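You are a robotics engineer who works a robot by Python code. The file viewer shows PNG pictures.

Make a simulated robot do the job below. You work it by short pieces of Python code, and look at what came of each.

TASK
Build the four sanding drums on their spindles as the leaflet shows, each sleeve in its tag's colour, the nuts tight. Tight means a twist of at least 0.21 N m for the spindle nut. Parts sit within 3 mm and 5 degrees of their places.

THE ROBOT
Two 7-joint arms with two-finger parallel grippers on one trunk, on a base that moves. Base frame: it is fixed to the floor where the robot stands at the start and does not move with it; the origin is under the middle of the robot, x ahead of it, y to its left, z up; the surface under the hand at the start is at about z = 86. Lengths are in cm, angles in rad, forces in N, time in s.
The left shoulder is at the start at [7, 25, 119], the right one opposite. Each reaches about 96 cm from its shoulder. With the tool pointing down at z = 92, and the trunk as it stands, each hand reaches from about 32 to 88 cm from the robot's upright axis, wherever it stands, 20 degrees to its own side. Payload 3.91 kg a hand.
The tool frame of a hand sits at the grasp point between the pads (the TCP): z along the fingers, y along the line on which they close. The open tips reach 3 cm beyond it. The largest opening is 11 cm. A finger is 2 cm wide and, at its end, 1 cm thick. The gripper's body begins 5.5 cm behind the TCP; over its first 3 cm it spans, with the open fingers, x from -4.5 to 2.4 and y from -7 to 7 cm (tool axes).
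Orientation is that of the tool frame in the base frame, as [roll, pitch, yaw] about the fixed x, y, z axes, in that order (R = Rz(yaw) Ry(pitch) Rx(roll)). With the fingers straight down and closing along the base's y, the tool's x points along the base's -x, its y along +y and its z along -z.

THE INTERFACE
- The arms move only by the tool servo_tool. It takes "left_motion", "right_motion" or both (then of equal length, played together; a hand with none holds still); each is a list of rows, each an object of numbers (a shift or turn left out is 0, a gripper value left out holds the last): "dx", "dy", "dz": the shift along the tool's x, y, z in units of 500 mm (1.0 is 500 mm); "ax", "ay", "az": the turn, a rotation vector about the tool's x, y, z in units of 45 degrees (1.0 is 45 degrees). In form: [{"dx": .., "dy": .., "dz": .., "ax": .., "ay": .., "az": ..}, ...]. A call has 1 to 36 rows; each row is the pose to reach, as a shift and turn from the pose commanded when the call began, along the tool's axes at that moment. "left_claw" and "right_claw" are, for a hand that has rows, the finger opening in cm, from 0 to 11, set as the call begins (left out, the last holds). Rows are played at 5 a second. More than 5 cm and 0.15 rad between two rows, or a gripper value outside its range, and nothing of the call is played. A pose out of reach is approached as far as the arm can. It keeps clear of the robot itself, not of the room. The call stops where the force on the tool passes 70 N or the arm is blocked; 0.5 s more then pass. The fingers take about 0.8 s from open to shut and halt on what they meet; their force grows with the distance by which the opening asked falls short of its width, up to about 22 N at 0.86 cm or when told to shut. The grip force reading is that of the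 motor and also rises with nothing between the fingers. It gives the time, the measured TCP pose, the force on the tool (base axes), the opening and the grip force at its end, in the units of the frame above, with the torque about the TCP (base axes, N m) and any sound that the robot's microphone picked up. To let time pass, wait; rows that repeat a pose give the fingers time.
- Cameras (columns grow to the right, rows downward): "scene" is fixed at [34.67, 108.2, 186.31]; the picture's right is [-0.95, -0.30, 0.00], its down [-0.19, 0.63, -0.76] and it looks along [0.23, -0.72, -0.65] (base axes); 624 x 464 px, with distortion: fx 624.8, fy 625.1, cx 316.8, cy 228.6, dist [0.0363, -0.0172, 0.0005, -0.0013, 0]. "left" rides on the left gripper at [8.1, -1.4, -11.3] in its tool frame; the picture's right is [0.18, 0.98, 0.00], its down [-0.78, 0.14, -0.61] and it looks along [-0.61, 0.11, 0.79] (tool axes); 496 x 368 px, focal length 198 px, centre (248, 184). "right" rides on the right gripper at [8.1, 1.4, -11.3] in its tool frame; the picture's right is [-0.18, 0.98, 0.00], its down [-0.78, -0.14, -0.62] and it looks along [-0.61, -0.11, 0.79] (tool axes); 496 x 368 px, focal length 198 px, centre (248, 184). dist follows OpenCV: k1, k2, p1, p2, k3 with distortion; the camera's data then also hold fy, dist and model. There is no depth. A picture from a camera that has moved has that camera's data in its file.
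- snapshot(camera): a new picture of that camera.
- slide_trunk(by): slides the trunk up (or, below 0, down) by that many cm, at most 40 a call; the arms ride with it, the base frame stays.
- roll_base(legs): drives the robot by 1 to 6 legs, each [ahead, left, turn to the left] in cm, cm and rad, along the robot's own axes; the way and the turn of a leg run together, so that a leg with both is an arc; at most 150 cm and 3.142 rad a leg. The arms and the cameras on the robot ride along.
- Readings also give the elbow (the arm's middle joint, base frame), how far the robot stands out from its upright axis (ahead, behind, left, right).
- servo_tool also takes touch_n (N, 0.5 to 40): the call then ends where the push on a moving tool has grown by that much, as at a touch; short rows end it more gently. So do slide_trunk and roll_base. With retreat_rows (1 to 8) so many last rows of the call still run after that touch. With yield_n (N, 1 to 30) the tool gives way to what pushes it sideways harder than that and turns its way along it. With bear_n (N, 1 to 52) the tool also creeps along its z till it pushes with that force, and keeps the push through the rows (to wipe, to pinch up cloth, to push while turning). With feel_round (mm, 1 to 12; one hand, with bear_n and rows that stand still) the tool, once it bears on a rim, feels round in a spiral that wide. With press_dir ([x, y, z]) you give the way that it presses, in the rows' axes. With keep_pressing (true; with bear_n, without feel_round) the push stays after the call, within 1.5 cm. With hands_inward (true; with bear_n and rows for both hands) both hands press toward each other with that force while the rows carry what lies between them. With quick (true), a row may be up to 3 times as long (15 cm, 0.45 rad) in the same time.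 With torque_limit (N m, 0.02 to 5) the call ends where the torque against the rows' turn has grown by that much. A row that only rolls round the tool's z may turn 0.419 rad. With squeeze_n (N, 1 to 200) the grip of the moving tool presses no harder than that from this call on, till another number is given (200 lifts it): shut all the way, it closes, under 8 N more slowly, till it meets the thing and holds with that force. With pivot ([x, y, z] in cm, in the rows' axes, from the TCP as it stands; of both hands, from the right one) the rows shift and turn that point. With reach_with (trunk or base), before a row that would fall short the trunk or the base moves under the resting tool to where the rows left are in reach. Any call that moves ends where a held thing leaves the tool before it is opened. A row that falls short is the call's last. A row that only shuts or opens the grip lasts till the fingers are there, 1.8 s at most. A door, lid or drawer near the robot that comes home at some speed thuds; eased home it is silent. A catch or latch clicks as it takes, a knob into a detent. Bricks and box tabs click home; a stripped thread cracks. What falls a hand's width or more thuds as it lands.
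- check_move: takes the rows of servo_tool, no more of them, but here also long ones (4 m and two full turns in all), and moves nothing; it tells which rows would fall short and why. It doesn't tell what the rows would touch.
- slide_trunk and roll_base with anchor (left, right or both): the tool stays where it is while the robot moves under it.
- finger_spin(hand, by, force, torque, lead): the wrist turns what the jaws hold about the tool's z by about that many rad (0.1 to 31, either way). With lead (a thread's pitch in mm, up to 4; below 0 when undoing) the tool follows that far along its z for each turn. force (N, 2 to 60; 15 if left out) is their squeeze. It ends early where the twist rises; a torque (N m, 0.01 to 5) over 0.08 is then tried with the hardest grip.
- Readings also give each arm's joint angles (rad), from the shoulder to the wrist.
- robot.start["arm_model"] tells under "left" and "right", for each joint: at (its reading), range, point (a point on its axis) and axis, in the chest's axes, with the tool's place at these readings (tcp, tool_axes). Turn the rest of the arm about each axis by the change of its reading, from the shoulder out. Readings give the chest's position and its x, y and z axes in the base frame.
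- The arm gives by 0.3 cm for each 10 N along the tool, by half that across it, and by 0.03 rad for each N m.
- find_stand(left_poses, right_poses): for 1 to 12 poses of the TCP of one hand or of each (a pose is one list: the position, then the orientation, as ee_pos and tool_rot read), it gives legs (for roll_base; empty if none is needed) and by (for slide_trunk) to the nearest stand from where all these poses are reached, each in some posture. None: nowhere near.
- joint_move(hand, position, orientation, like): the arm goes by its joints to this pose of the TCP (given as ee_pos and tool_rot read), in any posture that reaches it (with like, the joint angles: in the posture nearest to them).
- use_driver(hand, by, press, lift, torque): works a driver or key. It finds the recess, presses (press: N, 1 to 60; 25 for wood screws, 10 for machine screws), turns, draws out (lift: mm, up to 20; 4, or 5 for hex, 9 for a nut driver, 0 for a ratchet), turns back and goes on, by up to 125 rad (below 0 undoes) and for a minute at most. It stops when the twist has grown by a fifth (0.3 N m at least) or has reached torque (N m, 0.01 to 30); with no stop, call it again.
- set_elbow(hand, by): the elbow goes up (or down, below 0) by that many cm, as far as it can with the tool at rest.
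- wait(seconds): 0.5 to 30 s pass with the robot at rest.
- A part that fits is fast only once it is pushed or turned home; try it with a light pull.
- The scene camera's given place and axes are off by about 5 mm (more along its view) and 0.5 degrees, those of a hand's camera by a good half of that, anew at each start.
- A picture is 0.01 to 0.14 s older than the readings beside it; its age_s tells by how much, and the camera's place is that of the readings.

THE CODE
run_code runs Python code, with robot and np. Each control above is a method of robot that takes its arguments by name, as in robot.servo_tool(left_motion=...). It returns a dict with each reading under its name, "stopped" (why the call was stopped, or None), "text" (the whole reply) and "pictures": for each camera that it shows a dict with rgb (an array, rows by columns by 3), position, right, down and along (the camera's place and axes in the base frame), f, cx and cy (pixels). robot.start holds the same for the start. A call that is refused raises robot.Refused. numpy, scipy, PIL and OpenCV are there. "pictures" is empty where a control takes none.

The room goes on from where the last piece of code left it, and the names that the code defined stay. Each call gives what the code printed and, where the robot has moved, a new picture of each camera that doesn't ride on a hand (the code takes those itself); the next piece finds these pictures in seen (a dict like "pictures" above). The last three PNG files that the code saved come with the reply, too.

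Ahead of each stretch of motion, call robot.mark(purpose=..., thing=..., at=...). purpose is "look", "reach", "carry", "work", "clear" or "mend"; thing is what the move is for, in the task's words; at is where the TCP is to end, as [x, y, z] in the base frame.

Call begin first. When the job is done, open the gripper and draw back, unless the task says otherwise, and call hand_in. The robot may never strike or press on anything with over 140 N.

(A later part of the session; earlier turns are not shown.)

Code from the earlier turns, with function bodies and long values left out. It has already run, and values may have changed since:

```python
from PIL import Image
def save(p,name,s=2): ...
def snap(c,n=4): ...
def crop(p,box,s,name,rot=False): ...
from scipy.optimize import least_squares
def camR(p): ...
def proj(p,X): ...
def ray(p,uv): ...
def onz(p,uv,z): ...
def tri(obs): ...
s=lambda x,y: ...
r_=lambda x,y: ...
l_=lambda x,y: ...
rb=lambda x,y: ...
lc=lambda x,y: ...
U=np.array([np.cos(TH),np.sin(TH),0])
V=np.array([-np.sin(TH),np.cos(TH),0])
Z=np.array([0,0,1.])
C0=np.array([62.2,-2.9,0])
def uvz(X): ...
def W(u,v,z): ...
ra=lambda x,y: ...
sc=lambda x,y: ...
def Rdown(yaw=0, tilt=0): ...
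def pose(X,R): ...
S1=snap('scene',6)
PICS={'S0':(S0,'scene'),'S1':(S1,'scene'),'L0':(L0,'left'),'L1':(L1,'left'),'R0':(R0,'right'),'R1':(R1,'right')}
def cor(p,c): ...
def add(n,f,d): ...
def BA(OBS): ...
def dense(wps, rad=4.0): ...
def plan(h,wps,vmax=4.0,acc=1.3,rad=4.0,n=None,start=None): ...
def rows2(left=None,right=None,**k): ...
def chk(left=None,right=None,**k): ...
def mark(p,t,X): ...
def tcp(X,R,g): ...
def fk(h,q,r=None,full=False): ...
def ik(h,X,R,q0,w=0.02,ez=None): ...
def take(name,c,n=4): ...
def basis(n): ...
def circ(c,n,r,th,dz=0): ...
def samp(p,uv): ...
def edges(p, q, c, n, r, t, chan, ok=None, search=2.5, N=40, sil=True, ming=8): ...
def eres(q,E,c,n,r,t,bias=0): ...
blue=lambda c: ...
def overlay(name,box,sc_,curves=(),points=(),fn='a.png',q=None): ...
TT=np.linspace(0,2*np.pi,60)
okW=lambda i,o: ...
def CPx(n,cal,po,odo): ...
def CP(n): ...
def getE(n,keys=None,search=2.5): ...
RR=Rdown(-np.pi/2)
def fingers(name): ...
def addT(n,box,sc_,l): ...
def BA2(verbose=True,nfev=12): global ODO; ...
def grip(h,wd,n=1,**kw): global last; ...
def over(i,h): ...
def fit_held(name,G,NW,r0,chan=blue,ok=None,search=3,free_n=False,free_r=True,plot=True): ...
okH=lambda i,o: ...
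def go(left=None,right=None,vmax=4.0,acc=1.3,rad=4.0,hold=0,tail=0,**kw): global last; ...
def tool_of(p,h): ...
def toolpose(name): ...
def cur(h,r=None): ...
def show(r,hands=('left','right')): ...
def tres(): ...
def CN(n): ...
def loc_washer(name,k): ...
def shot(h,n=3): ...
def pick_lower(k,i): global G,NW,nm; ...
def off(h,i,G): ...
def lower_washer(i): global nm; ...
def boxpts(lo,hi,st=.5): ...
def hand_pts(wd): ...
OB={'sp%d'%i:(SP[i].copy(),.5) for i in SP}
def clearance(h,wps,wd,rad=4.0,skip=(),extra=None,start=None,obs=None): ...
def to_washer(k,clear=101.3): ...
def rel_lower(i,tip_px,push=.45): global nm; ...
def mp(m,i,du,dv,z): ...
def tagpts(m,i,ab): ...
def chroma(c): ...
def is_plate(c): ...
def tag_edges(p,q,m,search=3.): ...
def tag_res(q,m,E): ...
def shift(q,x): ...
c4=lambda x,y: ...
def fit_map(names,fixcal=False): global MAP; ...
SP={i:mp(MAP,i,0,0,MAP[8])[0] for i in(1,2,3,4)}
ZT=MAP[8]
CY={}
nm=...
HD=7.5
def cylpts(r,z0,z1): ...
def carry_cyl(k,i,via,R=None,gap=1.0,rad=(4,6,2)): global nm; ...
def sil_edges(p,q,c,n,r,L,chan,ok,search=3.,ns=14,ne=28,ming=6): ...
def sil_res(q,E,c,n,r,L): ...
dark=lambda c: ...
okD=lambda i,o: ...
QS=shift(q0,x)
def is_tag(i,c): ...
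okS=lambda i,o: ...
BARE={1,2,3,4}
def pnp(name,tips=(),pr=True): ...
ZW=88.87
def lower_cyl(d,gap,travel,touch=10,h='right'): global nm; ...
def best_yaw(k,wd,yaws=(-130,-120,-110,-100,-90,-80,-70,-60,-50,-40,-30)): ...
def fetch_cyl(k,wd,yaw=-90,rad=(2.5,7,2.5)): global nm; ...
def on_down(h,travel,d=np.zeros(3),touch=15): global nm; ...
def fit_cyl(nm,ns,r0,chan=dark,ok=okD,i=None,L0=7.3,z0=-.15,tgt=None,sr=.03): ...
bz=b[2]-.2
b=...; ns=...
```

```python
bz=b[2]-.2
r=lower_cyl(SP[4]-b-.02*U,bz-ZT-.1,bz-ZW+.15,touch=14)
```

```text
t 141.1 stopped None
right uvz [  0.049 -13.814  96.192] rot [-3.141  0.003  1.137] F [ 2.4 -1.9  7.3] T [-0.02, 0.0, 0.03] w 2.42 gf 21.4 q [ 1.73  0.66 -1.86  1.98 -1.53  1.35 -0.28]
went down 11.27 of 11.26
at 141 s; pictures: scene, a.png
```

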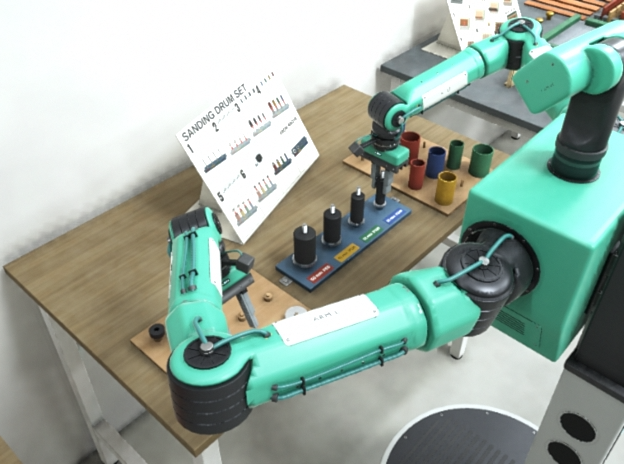

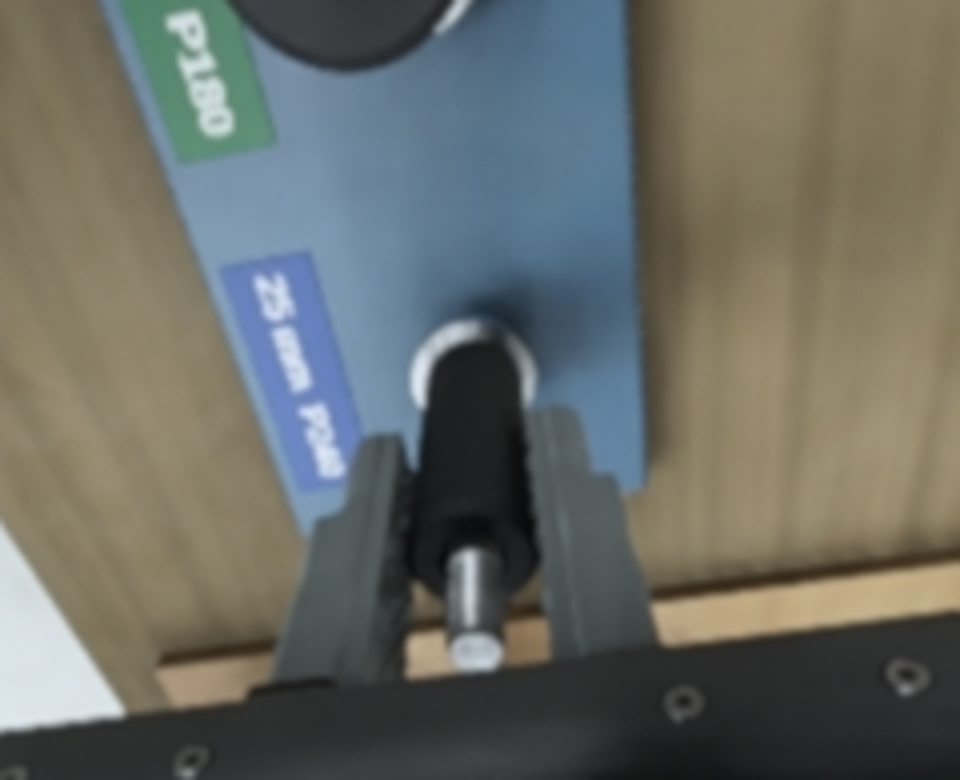

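```python
OB['on4']=(np.r_[SP[4][:2],96.4],1.25); BARE.discard(4)
def lin(col):
    d=col[:6].mean(0)-col[-6:].mean(0); return col@d/max(np.linalg.norm(d),1)/1.7
def cls(k):
    def t(c):
        h=chroma(c)
        return {'r':h[0]>.47 and h[1]<.29,'y':h[2]<.19 and h[1]>.33,'g':h[1]>.40 and h[0]<.29,'b':h[2]>.455 and h[1]<.31}[k]
    return lambda i,o:(t(i) and not t(o) and np.linalg.norm(i-o)>30)
print([(n,uvz(toolpose(n)[0]).round(1)) for n in PICS if n[0]=='R'])
RN=[n for n in PICS if n[0]=='R' and uvz(toolpose(n)[0])[1]<-20 or n=='R1']
for k in ['Sr50','Sy40','Sg32','Sb25','Sg50','Sb40','Sr32','Sy25']:
    x=np.r_[CY[k]['c'],CY[k]['r']]; vs=[(PICS[n][0],CN(n)) for n in RN if n not in('R22',) and ((CY[k]['c']-CN(n)['position'])@CN(n)['along'])>6]+[(S1,QS)]
    for se in(4,2.5):
        EE=[sil_edges(p,q,x[:3],Z,x[3],x[2]-86.7,lin,cls(k[1]),se) for p,q in vs]
        so=least_squares(lambda x:np.concatenate([sil_res(q,E,x[:3],Z,x[3],x[2]-86.7)*np.linalg.norm(q['position']-x[:3])/q['f']/.1 for (p,q),E in zip(vs,EE) if len(E)]),x,loss='cauchy'); x=so.x
    print(k,uvz(x[:3]),'d %.2f'%(2*x[3]),[len(E) for E in EE],np.median(abs(so.fun)).round(2))
    CY[k]['c']=np.r_[x[:2],94.2]; OB[k]=(CY[k]['c'].copy(),CY[k]['r'])
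best_yaw('Sg32',5.8,(-150,-135,-120,-105))
```

```text
[('R0', array([-11.7,  -3.4, 119.5])), ('R1', array([ -1.7,  -0.7, 119.3])), ('R2', array([ 15.3, -30.6, 107.3])), ('R21', array([ 15.8, -31.2,  94.1])), ('R23', array([ 15.8, -31.2,  94.2])), ('R24', array([ -0.3,  13.8, 107.3])), ('R26', array([-0.1, 13.6, 96.4])), ('R27', array([ 10.5, -44.9,  94.3])), ('R28', array([ -0.4,   4.5, 107.3])), ('R30', array([  0. ,   4.1, 104.1])), ('R32', array([-0.1,  4.1, 96.5])), ('R33', array([ -9.8, -36.4,  94.1])), ('R34', array([ -0.6,  -4.7, 107.2])), ('R36', array([ 0.1, -4.4, 96.1])), ('R37', array([  7.9, -27.9,  94.2])), ('R38', array([ -0.3, -13.9, 107.5])), ('R40', array([  0. , -13.8,  96.2]))]
Sr50 [  7.909 -36.978  93.871] d 5.32 [68, 60, 13, 22, 16, 41, 17, 67] 0.75
Sy40 [-10.176 -28.182  94.099] d 4.59 [76, 59, 2, 1, 0, 13, 68, 75] 0.67
Sg32 [ -3.616 -42.403  94.324] d 3.55 [44, 32, 0, 0, 4, 0, 0, 51] 0.78
Sb25 [ 17.05  -45.308  93.709] d 2.80 [38, 35, 0, 0, 13, 0, 0, 31] 0.66
Sg50 [-10.128 -45.205  94.181] d 5.27 [14, 31, 27, 26, 18, 3, 1, 62] 0.64
Sb40 [ -1.705 -36.017  94.146] d 4.42 [37, 26, 31, 32, 9, 17, 0, 29] 0.86
Sr32 [ -1.119 -28.13   93.967] d 3.77 [81, 66, 55, 57, 6, 67, 68] 0.58
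Sy25 [ 17.04 -36.54  93.76] d 2.79 [52, 45, 6, 6, 15, 0, 31, 41] 0.89
-150 clearance {'Sb40': 1.4}
-135 clearance {'Sg50': 2.69, 'Sb40': 2.42}
-120 clearance {'Sg50': 1.78}
-105 clearance {'Sg50': 0.66}
at 141 s; pictures: none, as the robot has not moved
```

```python
for k in ['Sr50','Sy40','Sg32','Sb25']: CY[k]['c']=CY[k]['c']+.08*U
mark('reach','red 50 mm sleeve',CY['Sr50']['c'])
if fetch_cyl('Sr50',7.3):
    r=grip('right',0)
    if abs(r['right_grip_width']-5.5)<.25:
        mark('carry','red 50 mm sleeve',np.r_[SP[1][:2],96.4])
        carry_cyl('Sr50',1,lambda X,R:[(X+12.5*Z,R),(W(2,-18,109.3),RR)],rad=(4,8,2),gap=-1.3) if False else None
        X,R=cur('right'); top=np.r_[SP[1][:2],96.4+HD+1.1]
        wp=[(X+12.5*Z,R),(W(3,-20,109),RR),(np.r_[SP[1][:2],109],RR),(top,RR)]; rad=(4,8,1.5)
        def ring(r_):
            th=np.arange(24)/24*2*np.pi; return np.vstack([np.c_[rr*np.cos(th),rr*np.sin(th),np.full(24,z)] for rr in(r_,r_-.28) for z in np.linspace(0,HD,10)])
        chk(right=wp,rad=rad)
        if clearance('right',wp,5.5,rad,extra=ring(2.8),skip=['Sr50'])>.45:
            OB.pop('Sr50'); go(right=wp,rad=rad); nm=shot('right',4); ns=shot('scene',6)
            b,n,x=fit_cyl(nm,ns,2.76,chan=lin,ok=cls('r'),i=1,L0=7.4,z0=0,tgt=[circ(np.r_[SP[1][:2],96.1],Z,2.5,TT)])
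```

```text
every row is in reach
clearance {'sp4': 2.88, 'Sr50': 0.77, 'Sb40': 2.1, 'Sy25': 2.25, 'on4': 2.14}
t 145.3 stopped None
right uvz [  8.089 -37.08   93.832] rot [ 3.141 -0.001  1.14 ] F [-0.  -0.1  0.4] T [0.02, -0.01, -0.01] w 7.34 gf 0.0 q [ 1.71  1.02 -1.9   1.7  -1.52  1.35 -0.91]
t 146.4 stopped None
right uvz [  7.928 -37.033  93.873] rot [-3.14  -0.001  1.132] F [0.2 0.2 0.2] T [0.02, 0.0, 0.0] w 5.4 gf 22.7 q [ 1.71  1.02 -1.9   1.7  -1.52  1.35 -0.9 ]
every row is in reach
clearance {'sp1': 1.99, 'sp2': 2.71, 'sp3': 2.71, 'sp4': 2.68, 'Sb40': 2.94, 'on1': 1.1}
t 151.6 stopped None
right uvz [ -0.59   13.732 104.919] rot [-3.139 -0.001  1.132] F [ 0.2  0.4 -0.8] T [-0.01, 0.0, -0.01] w 5.4 gf 22.3 q [ 1.83  0.   -1.72  1.52 -1.31  1.44 -0.08]
R42 edges 13 {} shift [-0.048 -0.076  0.017] rot [-0.011  0.014 -0.011] r 0.5 res 0.08
x [ 0.019 -0.057 -0.294 -0.007  0.006  2.833  7.5   -0.863 -0.477] edges [79, 38] res 0.23198127921269385
bottom [-0.666 13.628 97.73 ] offset to tip [0.422 0.025 1.038] lean deg [-0.21   0.363]
at 152 s; pictures: scene, c.png, a.png
```

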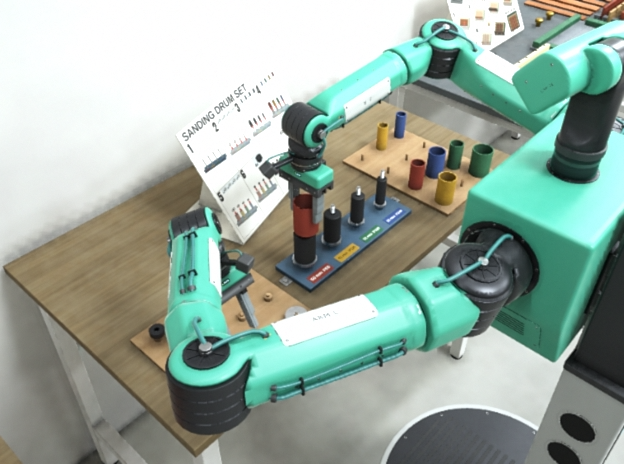

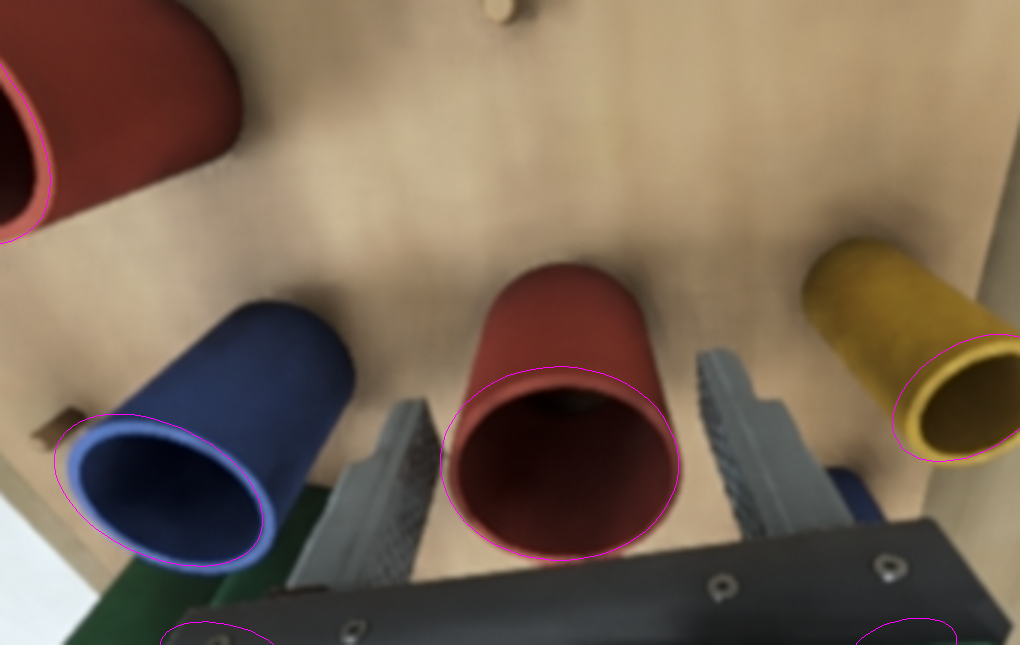

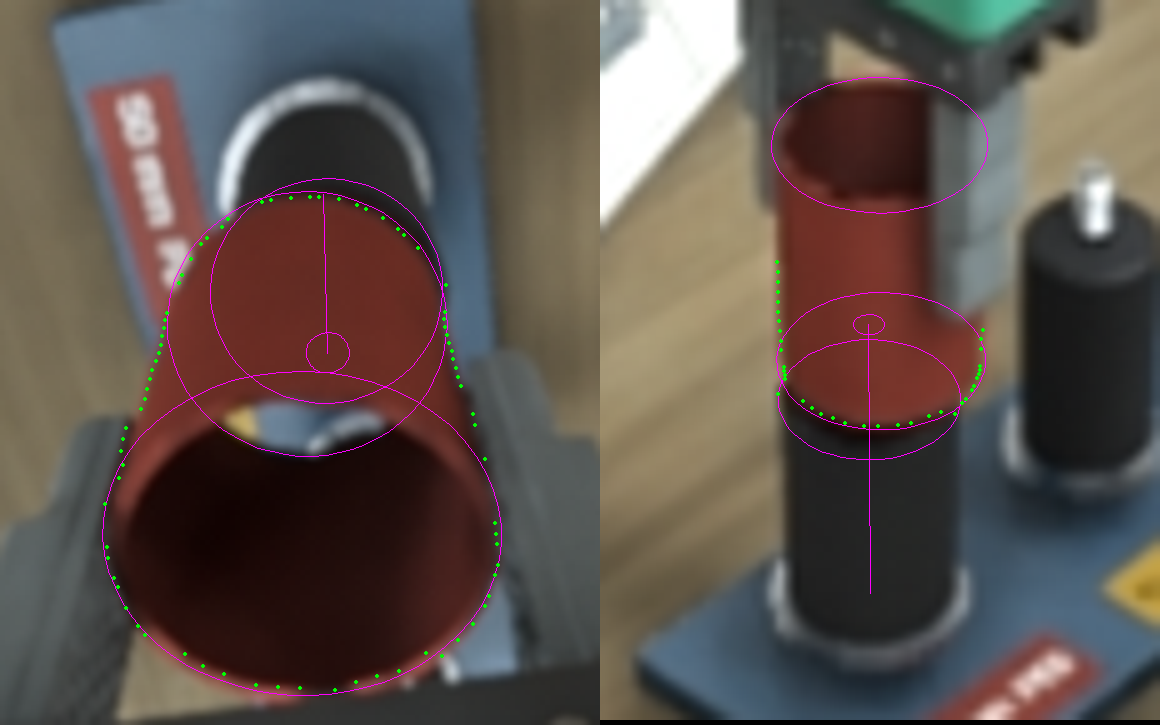

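```python
okD2=lambda i,o:(i.max()<75 and i.max()-i.min()<22 and o.mean()>i.mean()+40)
def fit_pair(nm,ns,i,rs,rd,col):
    q,xs,_=pnp(nm); X,R=toolpose(nm); X=X+xs[:3]; views=[(PICS[nm][0],q),(PICS[ns][0],QS)]
    # sleeve: x,y,z,tx,ty,r,L,bias0,bias1 ; drum: du,dv,r,bias0,bias1, z foot ; camera shift
    x0=np.array([0,0,0,0,0,rs,7.3,0,0, 0,0,rd,0,0,89.0, 0,0,0]); x=x0.copy()
    sg=np.array([.4,.15,.3,.006,.006,.04,.3,.4,.4, .07,.07,.02,.3,.3,.2, .08,.08,.08])
    ms=lambda x:(X+x[15:18]+R@x[:3],-(R@np.r_[x[3:5],1]),x[5],x[6])
    md=lambda x:(np.r_[SP[i][:2],96.1]+x[9]*U+x[10]*V,Z,x[11],96.1-x[14])
    cams=lambda x:[shift(q,np.r_[x[15:18],0,0,0]),QS]
    for se in(4,2,1.5):
        ES=[sil_edges(p,qq,*ms(x),lin,cls(col),se if j==0 else min(se,2.5),ns=24) for j,((p,_),qq) in enumerate(zip(views,cams(x)))]
        ES[1]=ES[1][ES[1][:,0]>.5]
        ED=[sil_edges(p,qq,*md(x),dark,okD2,2,ns=20) for (p,_),qq in zip(views,cams(x))]
        ED=[E[E[:,0]>.1] for E in ED]
        wt=lambda E:np.where((E[:,0]>0)&(E[:,0]<1),1/.25,1/.6)
        def f(x):
            Q=cams(x)
            return np.concatenate([(sil_res(Q[j],E,*ms(x))+x[7+j])*wt(E) for j,E in enumerate(ES) if len(E)]+[(sil_res(Q[j],E,*md(x))+x[12+j])*wt(E) for j,E in enumerate(ED) if len(E)]+[(x-x0)/sg])
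        so=least_squares(f,x,loss='soft_l1',x_scale='jac'); x=so.x
    c,n,r_,L=ms(x); n/=np.linalg.norm(n); b=c-n*L; dc=md(x)[0]
    print('sleeve',x[:9],'\ndrum',x[9:15],'cam',x[15:],[len(E) for E in ES+ED],'res',np.median(abs(so.fun)).round(2))
    print('bottom',uvz(b),'offset to drum',uvz(C0+dc-b),'lean',np.degrees(uvz(C0+n)[:2]))
    cv=[circ(c,n,r_,TT),circ(c,n,r_,TT,L),circ(*md(x)[:3],TT),circ(*md(x)[:3],TT,md(x)[3])]; Q=cams(x)
    u0=proj(q,c)[0].astype(int); overlay(nm,(u0[0]-60,u0[1]-110,u0[0]+60,u0[1]+35),5,cv,np.vstack([ES[0],ED[0]])[:,1:3],q=Q[0])
    u0=proj(QS,b)[0].astype(int); overlay(ns,(u0[0]-35,u0[1]-45,u0[0]+35,u0[1]+45),8,cv,np.vstack([ES[1],ED[1]])[:,1:3],q=QS,fn='b.png')
    A,B=Image.open('a.png'),Image.open('b.png'); im=Image.new('RGB',(A.width+B.width,max(A.height,B.height))); im.paste(A,(0,0)); im.paste(B,(A.width,0)); os.remove('b.png'); im.save('a.png')
    return b,dc,n
import os
b,dc,n=fit_pair(nm,ns,1,2.75,2.5,'r')
```

```text
R42 edges 13 {} shift [-0.048 -0.076  0.017] rot [-0.011  0.014 -0.011] r 0.5 res 0.08
sleeve [ 0.111 -0.009 -0.417 -0.014 -0.001  2.792  7.548 -0.642 -0.307] 
drum [ 0.016 -0.041  2.474 -0.408 -0.262 89.017] cam [-0.049  0.032 -0.   ] [87, 41, 45, 46] res 0.33
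bottom [-0.73  13.677 97.805] offset to drum [ 0.502 -0.065 -1.705] lean [0.205 0.744]
at 152 s; pictures: a.png
```

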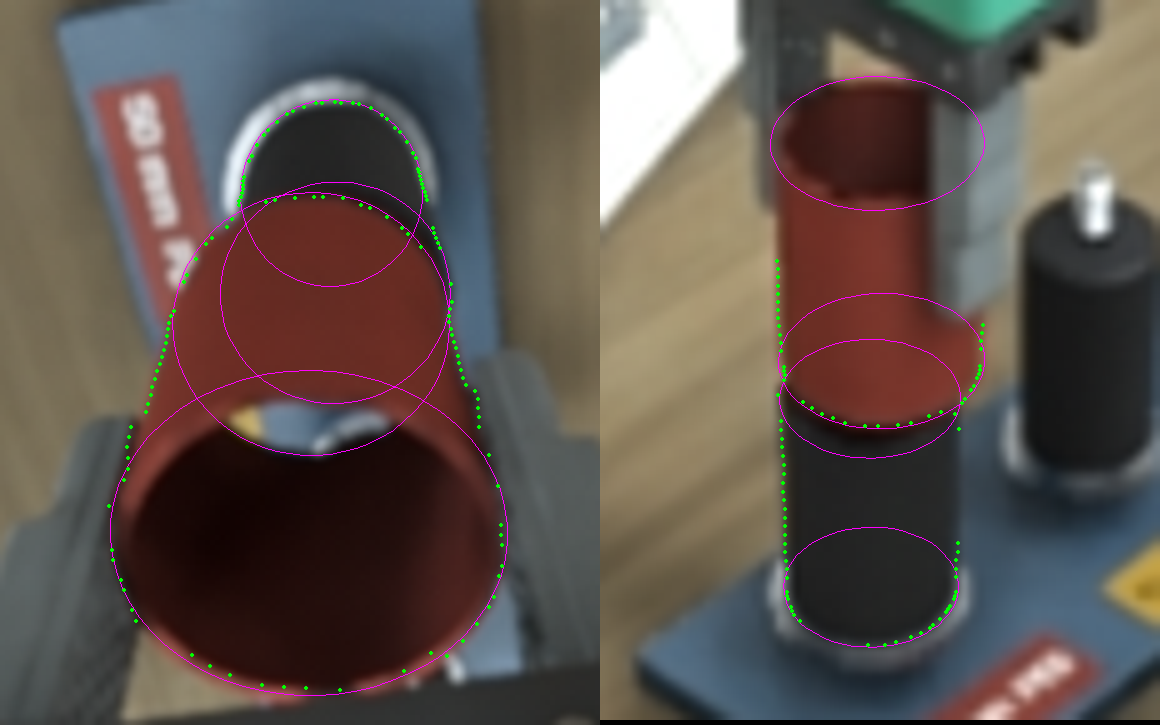

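```python
r=lower_cyl(.48*U-.04*V,1.3,8.88+.12,touch=14)
```

```text
t 156.1 stopped None
right uvz [ 0.039 13.742 95.889] rot [-3.139  0.001  1.131] F [-0.5 -0.2  0.2] T [-0.02, 0.0, -0.03] w 5.4 gf 22.5 q [ 1.72 -0.02 -1.83  1.51 -1.4   1.32 -0.08]
went down 9.03 of 9.0
at 156 s; pictures: scene, a.png
```

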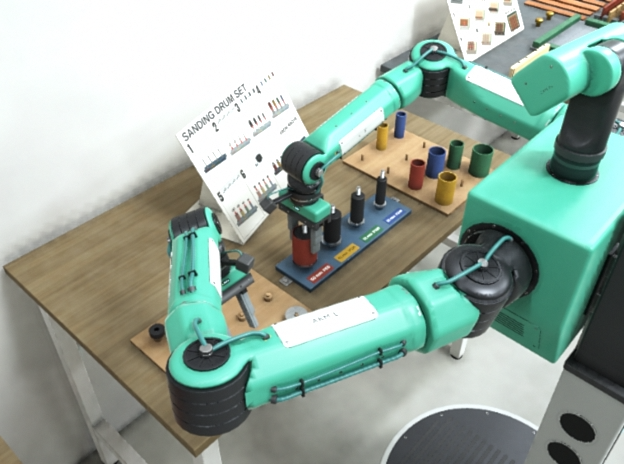

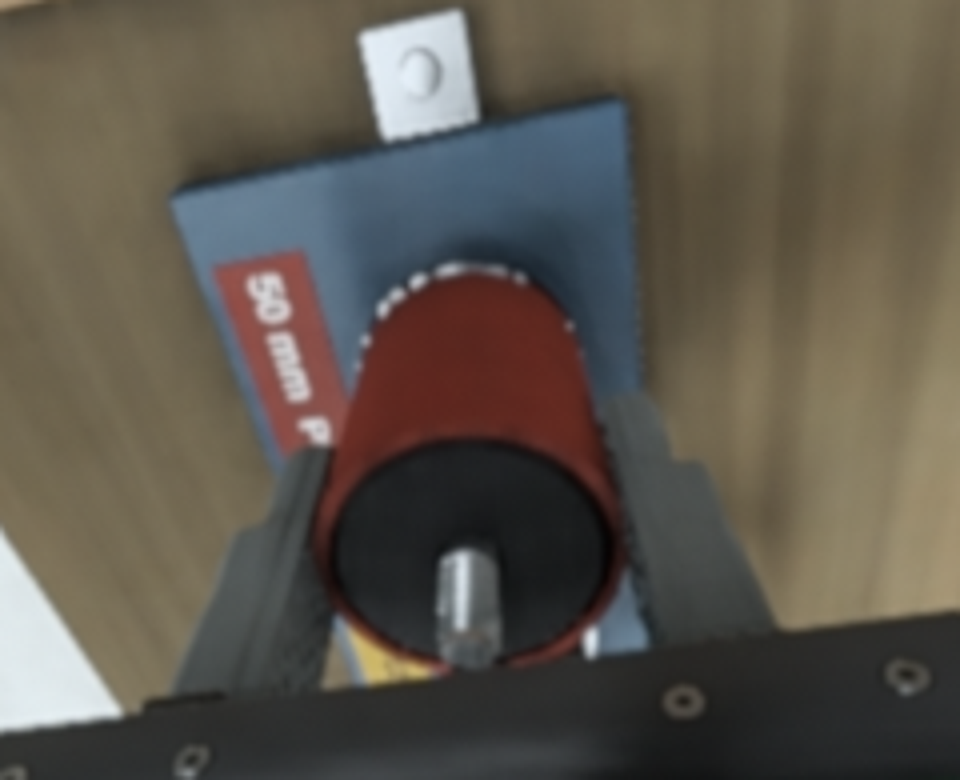

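```python
OB['on1']=(np.r_[SP[1][:2],96.4],2.75)
def do_sleeve(k,i,wd,od,name,yaw=-90,gap=1.1,via=(-3,-20)):
    global nm,ns,b,dc,n,ZG
    mark('reach',name,CY[k]['c'])
    if not fetch_cyl(k,wd,yaw): return
    r=grip('right',0)
    if abs(r['right_grip_width']-od+.08)>.2: print('WIDTH?'); return
    mark('carry',name,np.r_[SP[i][:2],96.4])
    X,R=cur('right'); ZG=X[2]-86.7; s_=SP[i]+.3*U; top=np.r_[s_[:2],96.4+ZG+gap]
    wp=[(X+12.5*Z,R),(W(via[0],via[1],109),RR),(np.r_[s_[:2],109],RR),(top,RR)]; rad=(4,8,1.2)
    chk(right=wp,rad=rad)
    if clearance('right',wp,od,rad,extra=ring(od/2),skip=[k])<.3: print('NOT MOVED'); return
    OB.pop(k); go(right=wp,rad=rad); nm=shot('right',4); ns=shot('scene',6)
    b,dc,n=fit_pair(nm,ns,i,od/2,od/2-.25,k[1]); print('foot z by pose',cur('right')[0][2]-ZG)
CY['Sy40']['c'][2]=94.3
do_sleeve('Sy40',2,6.7,4.6,'yellow 41 mm sleeve')
```

```text
every row is in reach
clearance {'sp1': 2.53, 'sp2': 1.9, 'sp3': 1.7, 'sp4': 1.78, 'Sy40': 0.92, 'Sr32': 2.08, 'on1': 0.32}
t 161.1 stopped None
right uvz [ -9.881 -28.177  94.45 ] rot [3.134 0.001 1.137] F [ 0.1  0.4 -0.3] T [-0.02, -0.02, 0.0] w 6.69 gf 0.1 q [ 1.8   1.13 -2.    2.31 -1.66  1.34 -0.41]
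t 162.4 stopped None
right uvz [ -9.87  -28.134  94.451] rot [3.141 0.001 1.139] F [-0.4  0.1  0.2] T [0.05, 0.09, -0.04] w 4.53 gf 22.2 q [ 1.8   1.13 -2.    2.31 -1.65  1.34 -0.41]
every row is in reach
clearance {'sp2': 1.19, 'sp3': 2.71, 'sp4': 2.68, 'Sr32': 2.9, 'on2': 1.35}
t 166.8 stopped None
right uvz [ -0.      4.533 104.961] rot [ 3.137 -0.     1.137] F [-0.6 -0.4 -0.4] T [0.0, 0.02, -0.02] w 4.53 gf 21.0 q [ 1.88  0.22 -1.78  1.73 -1.3   1.39 -0.12]
R46 edges 40 {} shift [-0.208 -0.214 -0.035] rot [-0.026  0.023 -0.093] r 0.5 res 0.06
sleeve [ 0.083 -0.017  0.741 -0.005  0.001  2.273  7.738 -0.347 -0.135] 
drum [-0.01  -0.037  2.033 -0.643 -0.176 89.028] cam [-0.039  0.004  0.005] [64, 45, 40, 57] res 0.28
bottom [-0.213  4.352 96.451] offset to drum [-0.032  0.075 -0.351] lean [-0.349  0.278]
foot z by pose 97.21061735348182
at 167 s; pictures: scene, c.png, a.png
```

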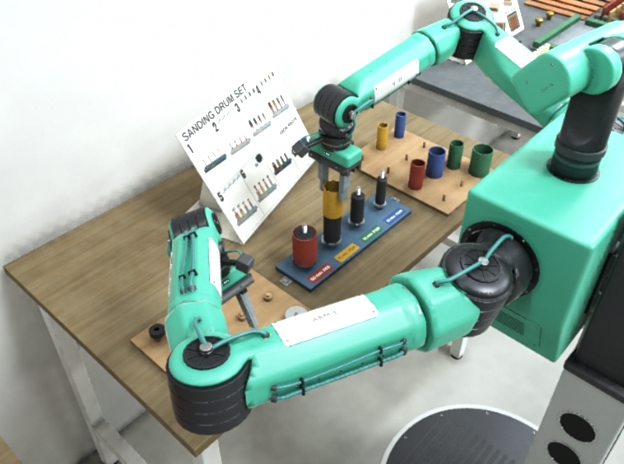

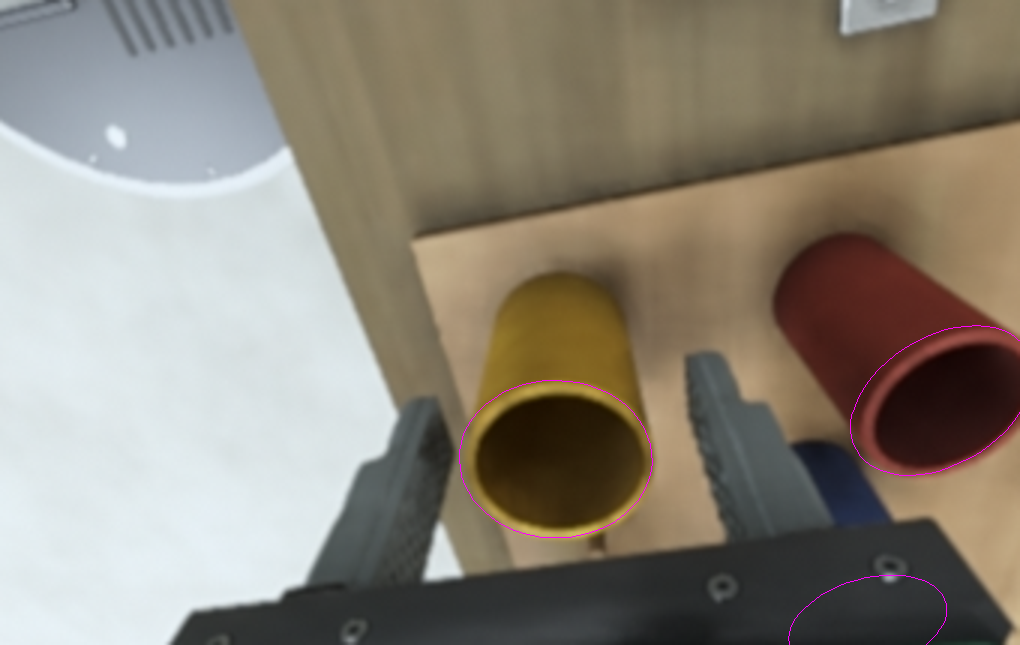

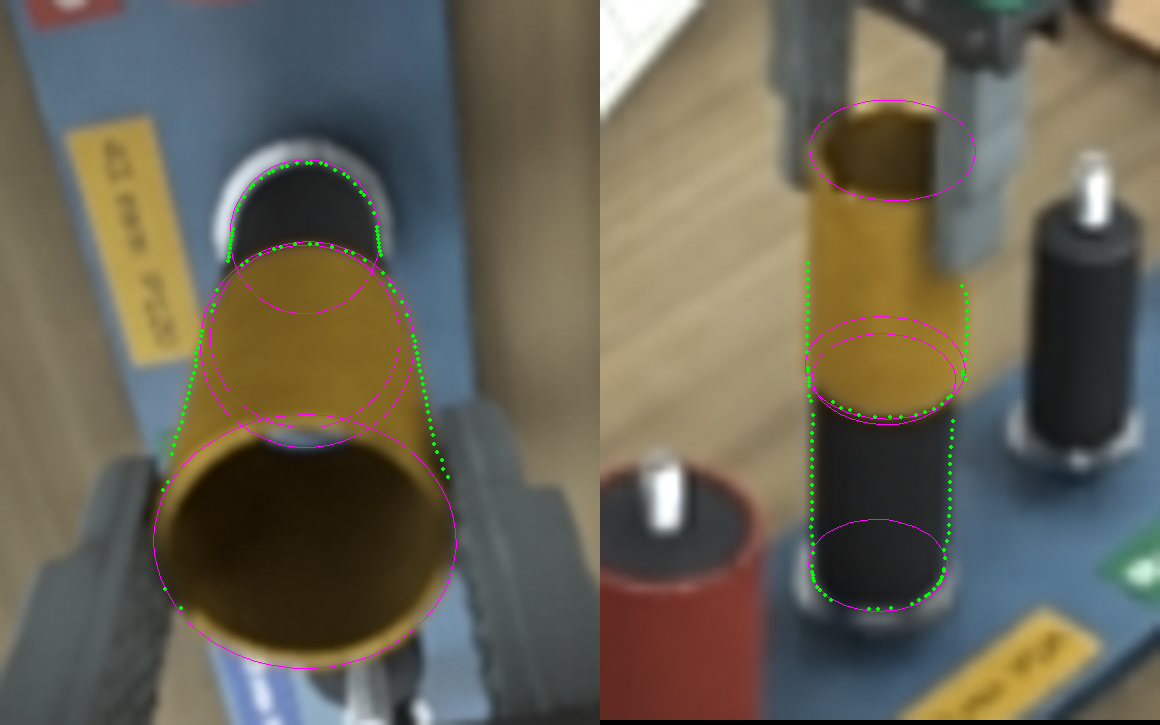

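```python
r=on_down('right',8.35,-.03*U+.05*V,touch=12)
```

```text
t 171.4 stopped stopped in row 19 (right hand): the force on the tool changed by as much as was asked; the commanded pose now lies on the row's line, as far along as the tool got
right uvz [-0.073  4.586 97.348] rot [3.137 0.002 1.135] F [2.1 1.2 1.2] T [0.01, 0.02, -0.02] w 4.53 gf 21.0 q [ 1.79  0.2  -1.87  1.73 -1.4   1.29 -0.09]
went down 7.61 of 8.35
at 171 s; pictures: scene, a.png
```

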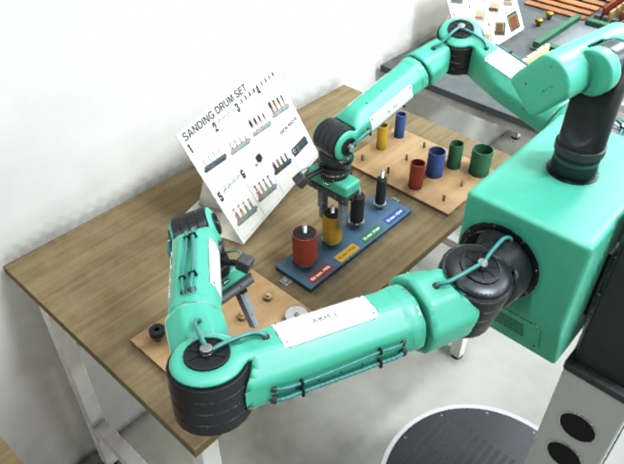

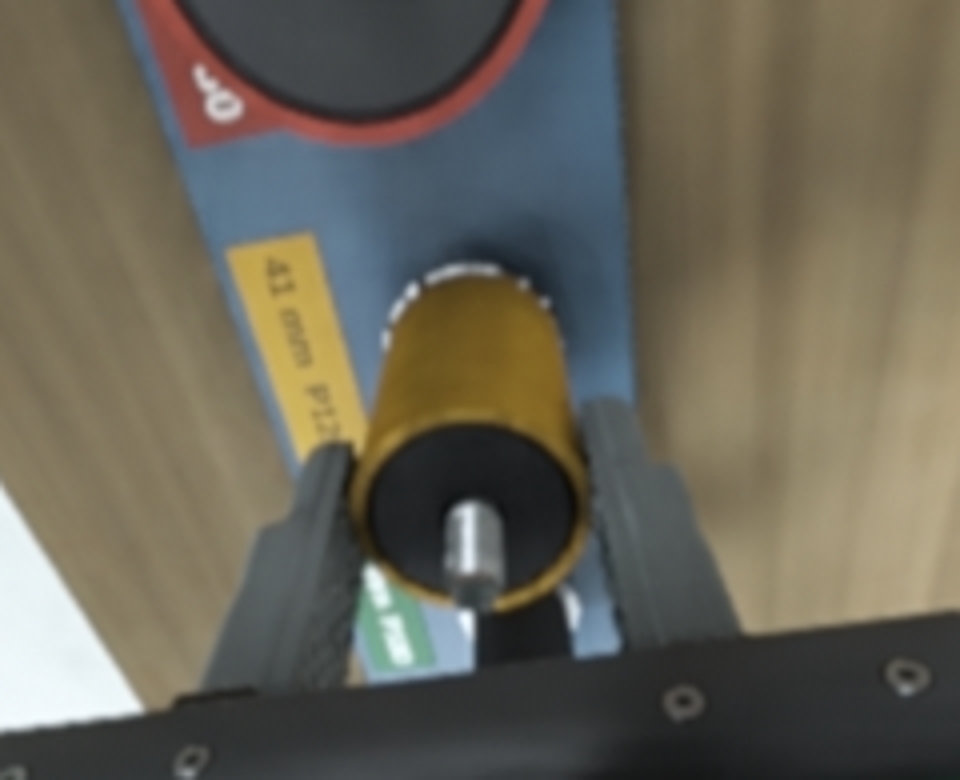

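```python
OB['on2']=(np.r_[SP[2][:2],96.4],2.3)
CY['Sg32']['c']=W(-3.45,-42.5,93.9); OB['Sg32']=(W(-3.45,-42.5,94.2),1.9)
do_sleeve('Sg32',3,5.9,3.8,'green 33 mm sleeve',yaw=-130,gap=1.4,via=(-1,-22))
```

```text
every row is in reach
clearance {'sp2': 2.24, 'sp3': 2.61, 'sp4': 2.01, 'Sg50': 2.47, 'Sb40': 2.64, 'Sg32': 1.05, 'on2': 0.48}
t 176.7 stopped None
right uvz [ -3.474 -42.632  93.949] rot [-3.139  0.002  0.434] F [-1.   0.2  1. ] T [0.02, -0.01, -0.03] w 5.92 gf 0.1 q [ 1.88  1.32 -2.08  2.   -1.59  1.35 -0.21]
t 177.2 stopped None
right uvz [ -3.448 -42.684  94.041] rot [-3.138 -0.006  0.435] F [-0.5 -0.7 -0.5] T [0.03, 0.02, -0.01] w 3.76 gf 22.0 q [ 1.88  1.33 -2.08  2.   -1.59  1.35 -0.21]
every row is in reach
clearance {'sp3': 0.79, 'sp4': 2.71, 'Sg50': 2.33, 'Sb40': 2.6, 'on3': 1.24}
t 181.8 stopped None
right uvz [ -0.097  -4.604 104.798] rot [-3.139  0.004  1.131] F [ 0.4 -0.   0.1] T [0.02, 0.03, -0.01] w 3.76 gf 22.3 q [ 1.93  0.43 -1.85  1.87 -1.29  1.37 -0.2 ]
R50 edges 51 {} shift [-0.061 -0.107 -0.01 ] rot [-0.019  0.021 -0.052] r 0.5 res 0.17
sleeve [-0.012 -0.02  -0.399 -0.007  0.     1.908  7.687 -0.312 -0.184] 
drum [ 0.035 -0.02   1.642 -0.4   -0.196 89.077] cam [-0.019  0.039 -0.005] [76, 43, 57, 64] res 0.24
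bottom [-0.233 -4.778 97.496] offset to drum [ 0.043  0.032 -1.396] lean [0.164 0.629]
foot z by pose 97.45679041020449
at 182 s; pictures: scene, c.png, a.png
```

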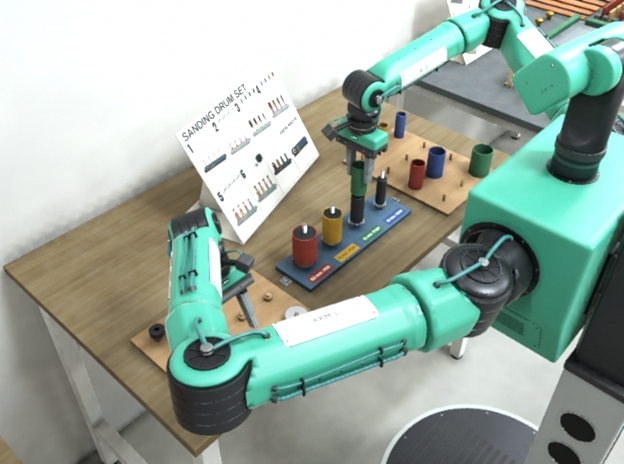

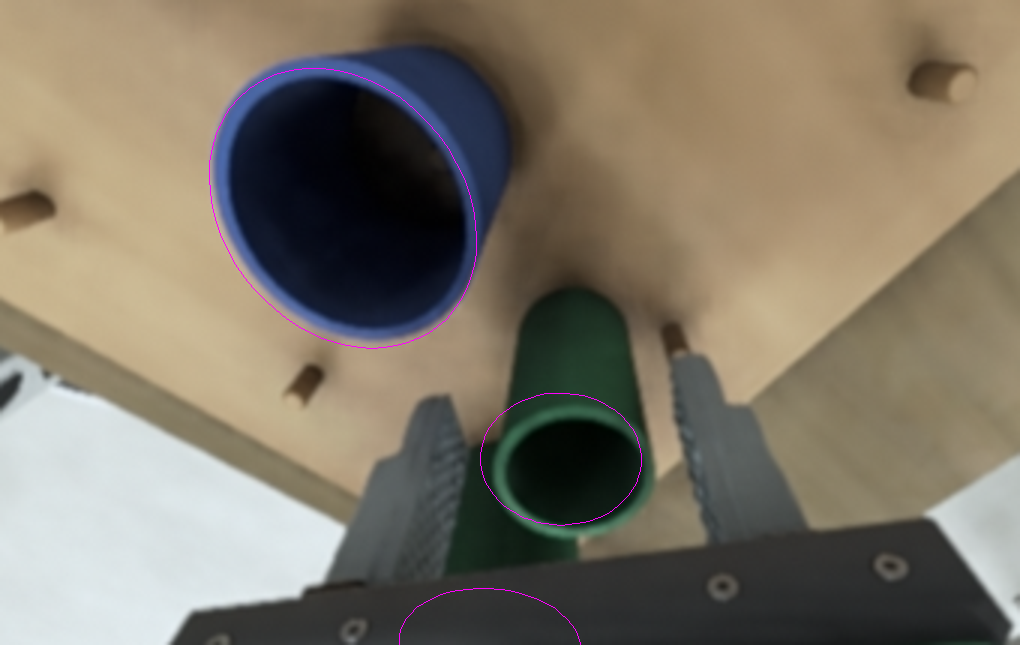

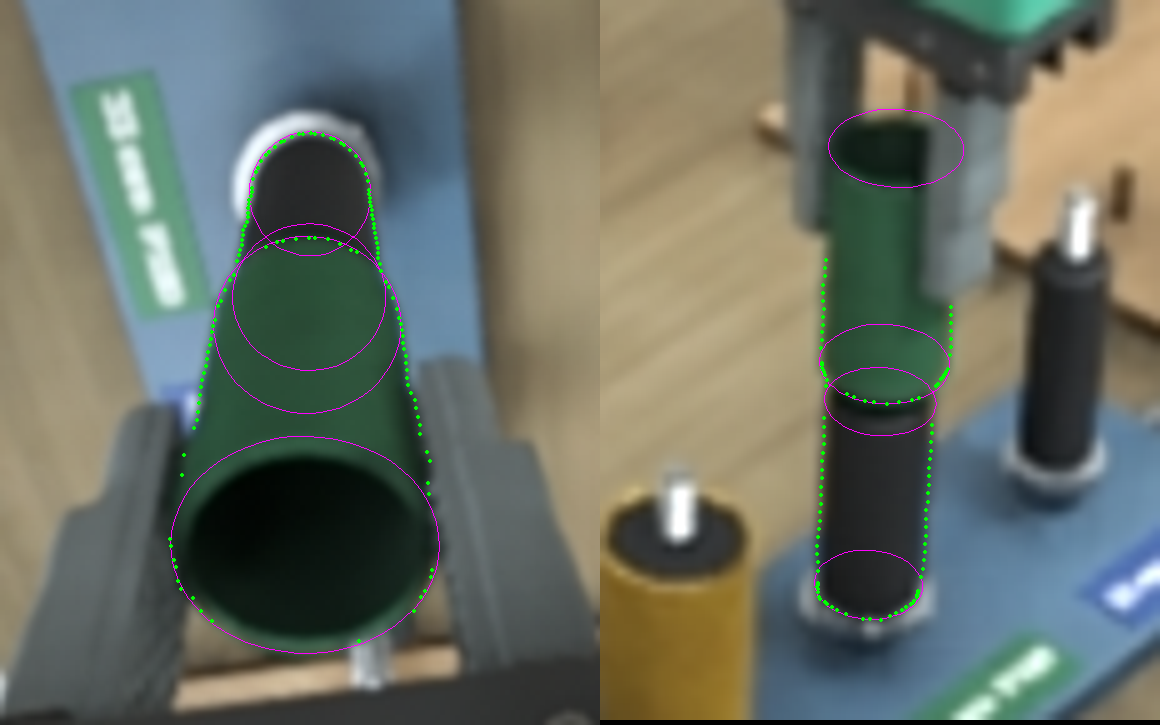

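```python
r=on_down('right',97.48-ZW+.25,.04*U+.02*V,touch=12)
```

```text
t 186.0 stopped None
right uvz [ 0.053 -4.648 96.134] rot [-3.136  0.004  1.132] F [-2.5 -1.1  5. ] T [-0.02, 0.09, 0.02] w 3.76 gf 22.4 q [ 1.81  0.41 -1.94  1.87 -1.44  1.25 -0.17]
went down 8.66 of 8.86
at 186 s; pictures: scene, a.png
```

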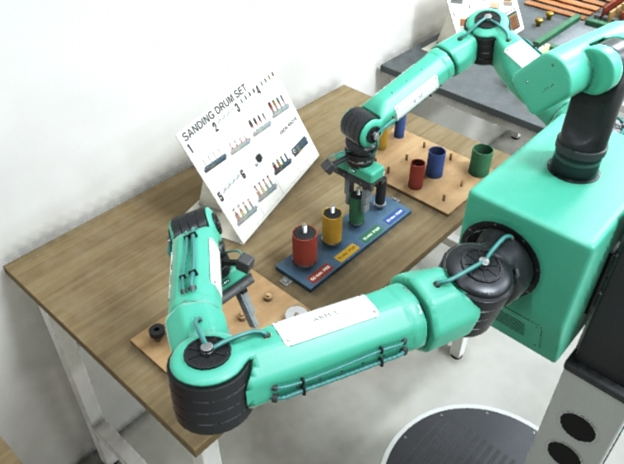

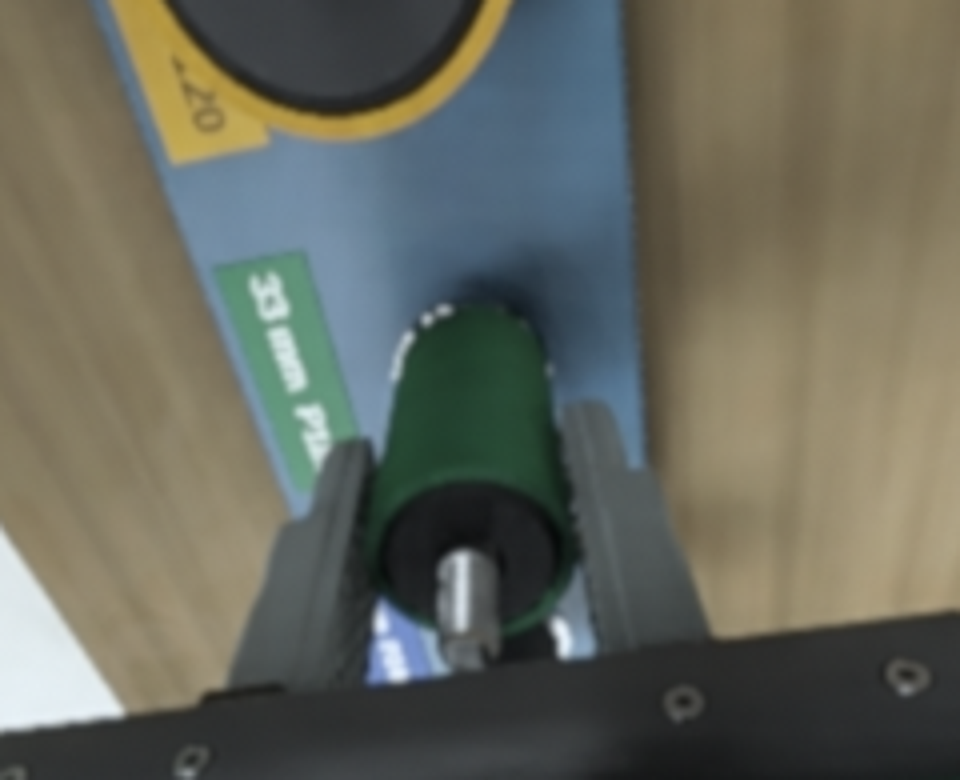

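```python
OB['on3']=(np.r_[SP[3][:2],96.4],1.9)
CY['Sb25']['c']=W(17.15,-45.2,94.0)
do_sleeve('Sb25',4,5.2,3.0,'blue 25 mm sleeve',gap=3.1,via=(5,-24))
```

```text
every row is in reach
clearance {'sp3': 1.78, 'sp4': 1.72, 'Sb25': 0.95, 'on3': 0.42}
t 192.1 stopped None
right uvz [ 17.303 -44.974  93.931] rot [ 3.139 -0.001  1.13 ] F [ 0.9  0.3 -0.6] T [0.0, 0.03, -0.02] w 5.23 gf 0.0 q [ 1.7   0.88 -1.97  1.24 -1.4   1.32 -1.24]
t 192.7 stopped None
right uvz [ 17.227 -44.963  93.945] rot [ 3.141 -0.     1.13 ] F [0.3 0.  0.6] T [0.02, 0.01, -0.01] w 2.97 gf 21.8 q [ 1.7   0.88 -1.97  1.25 -1.4   1.32 -1.24]
every row is in reach
clearance {'sp4': 0.64, 'on4': 2.85}
t 196.9 stopped None
right uvz [  0.035 -14.066 106.501] rot [3.139 0.004 1.139] F [-0.4 -0.3 -1. ] T [-0.01, -0.02, 0.03] w 2.97 gf 22.1 q [ 1.98  0.66 -1.88  1.96 -1.3   1.41 -0.34]
R54 edges 51 {} shift [-0.091 -0.127 -0.119] rot [ 0.002  0.011 -0.003] r 0.5 res 0.15
sleeve [-0.005 -0.034 -0.322 -0.002  0.005  1.49   7.29  -0.208 -0.193] 
drum [ 0.024 -0.014  1.247 -0.61  -0.214 89.105] cam [-0.005  0.015  0.006] [66, 28, 63, 62] res 0.3
bottom [ -0.043 -14.232  99.42 ] offset to drum [-0.149  0.303 -3.32 ] lean [-0.458  0.368]
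foot z by pose 99.25583156055686
at 197 s; pictures: scene, c.png, a.png
```

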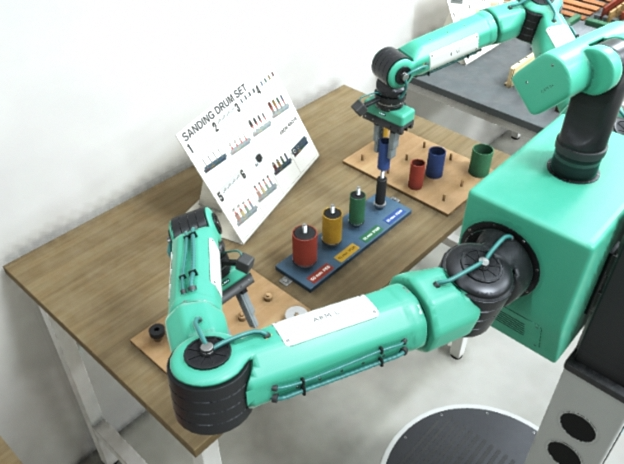

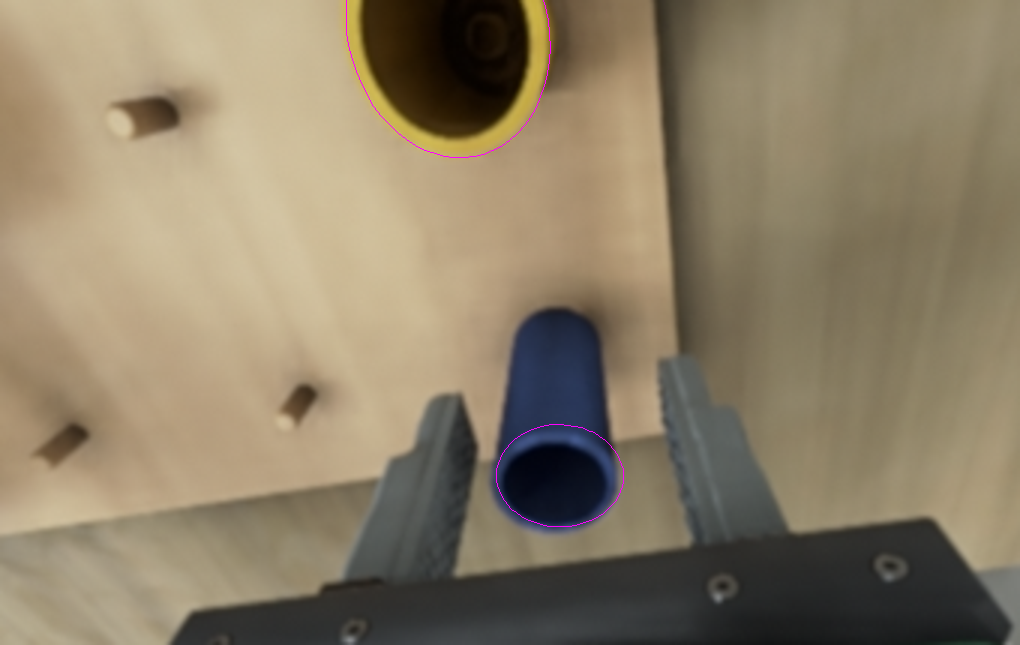

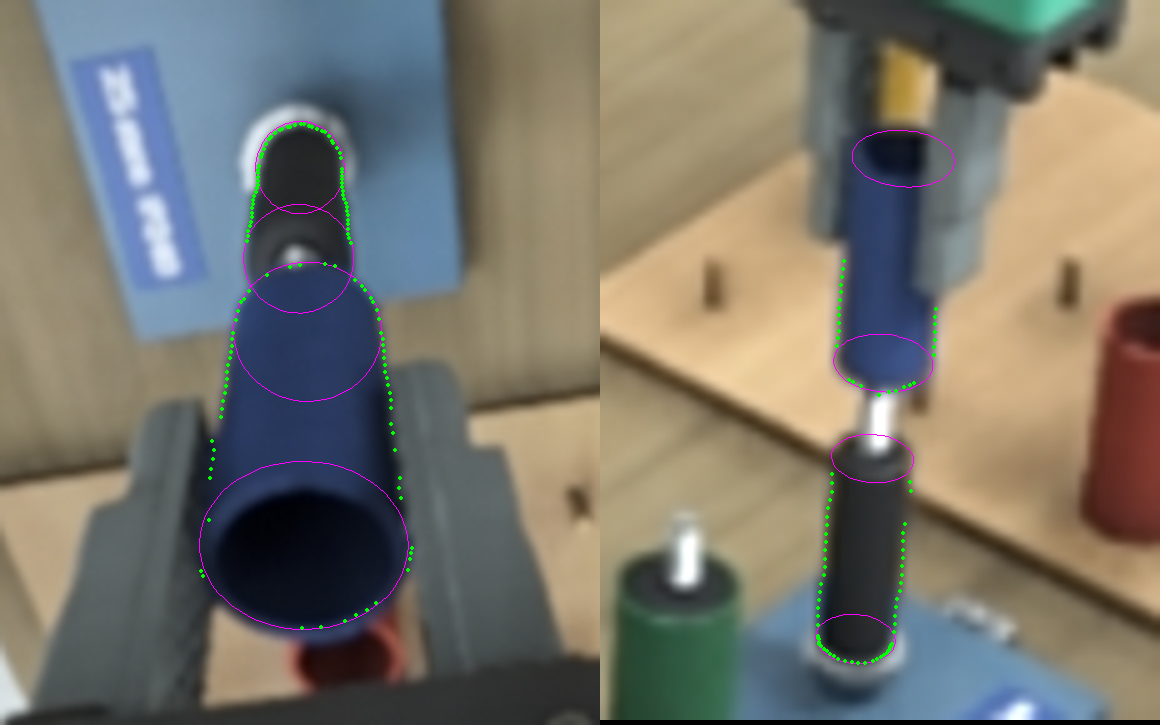

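```python
r=lower_cyl(dc-b,1.6,99.3-ZW+.2,touch=12)
```

```text
t 199.5 stopped stopped in row 11 (right hand): the force on the tool changed by as much as was asked; the commanded pose now lies on the row's line, as far along as the tool got
right uvz [ -0.079 -13.852 103.25 ] rot [ 3.133 -0.002  1.139] F [ 1.6  0.3 -0.9] T [-0.01, -0.02, 0.03] w 2.96 gf 22.4 q [ 1.94  0.66 -1.91  1.99 -1.36  1.36 -0.32]
went down 3.25 of 10.63
at 200 s; pictures: scene, a.png
```

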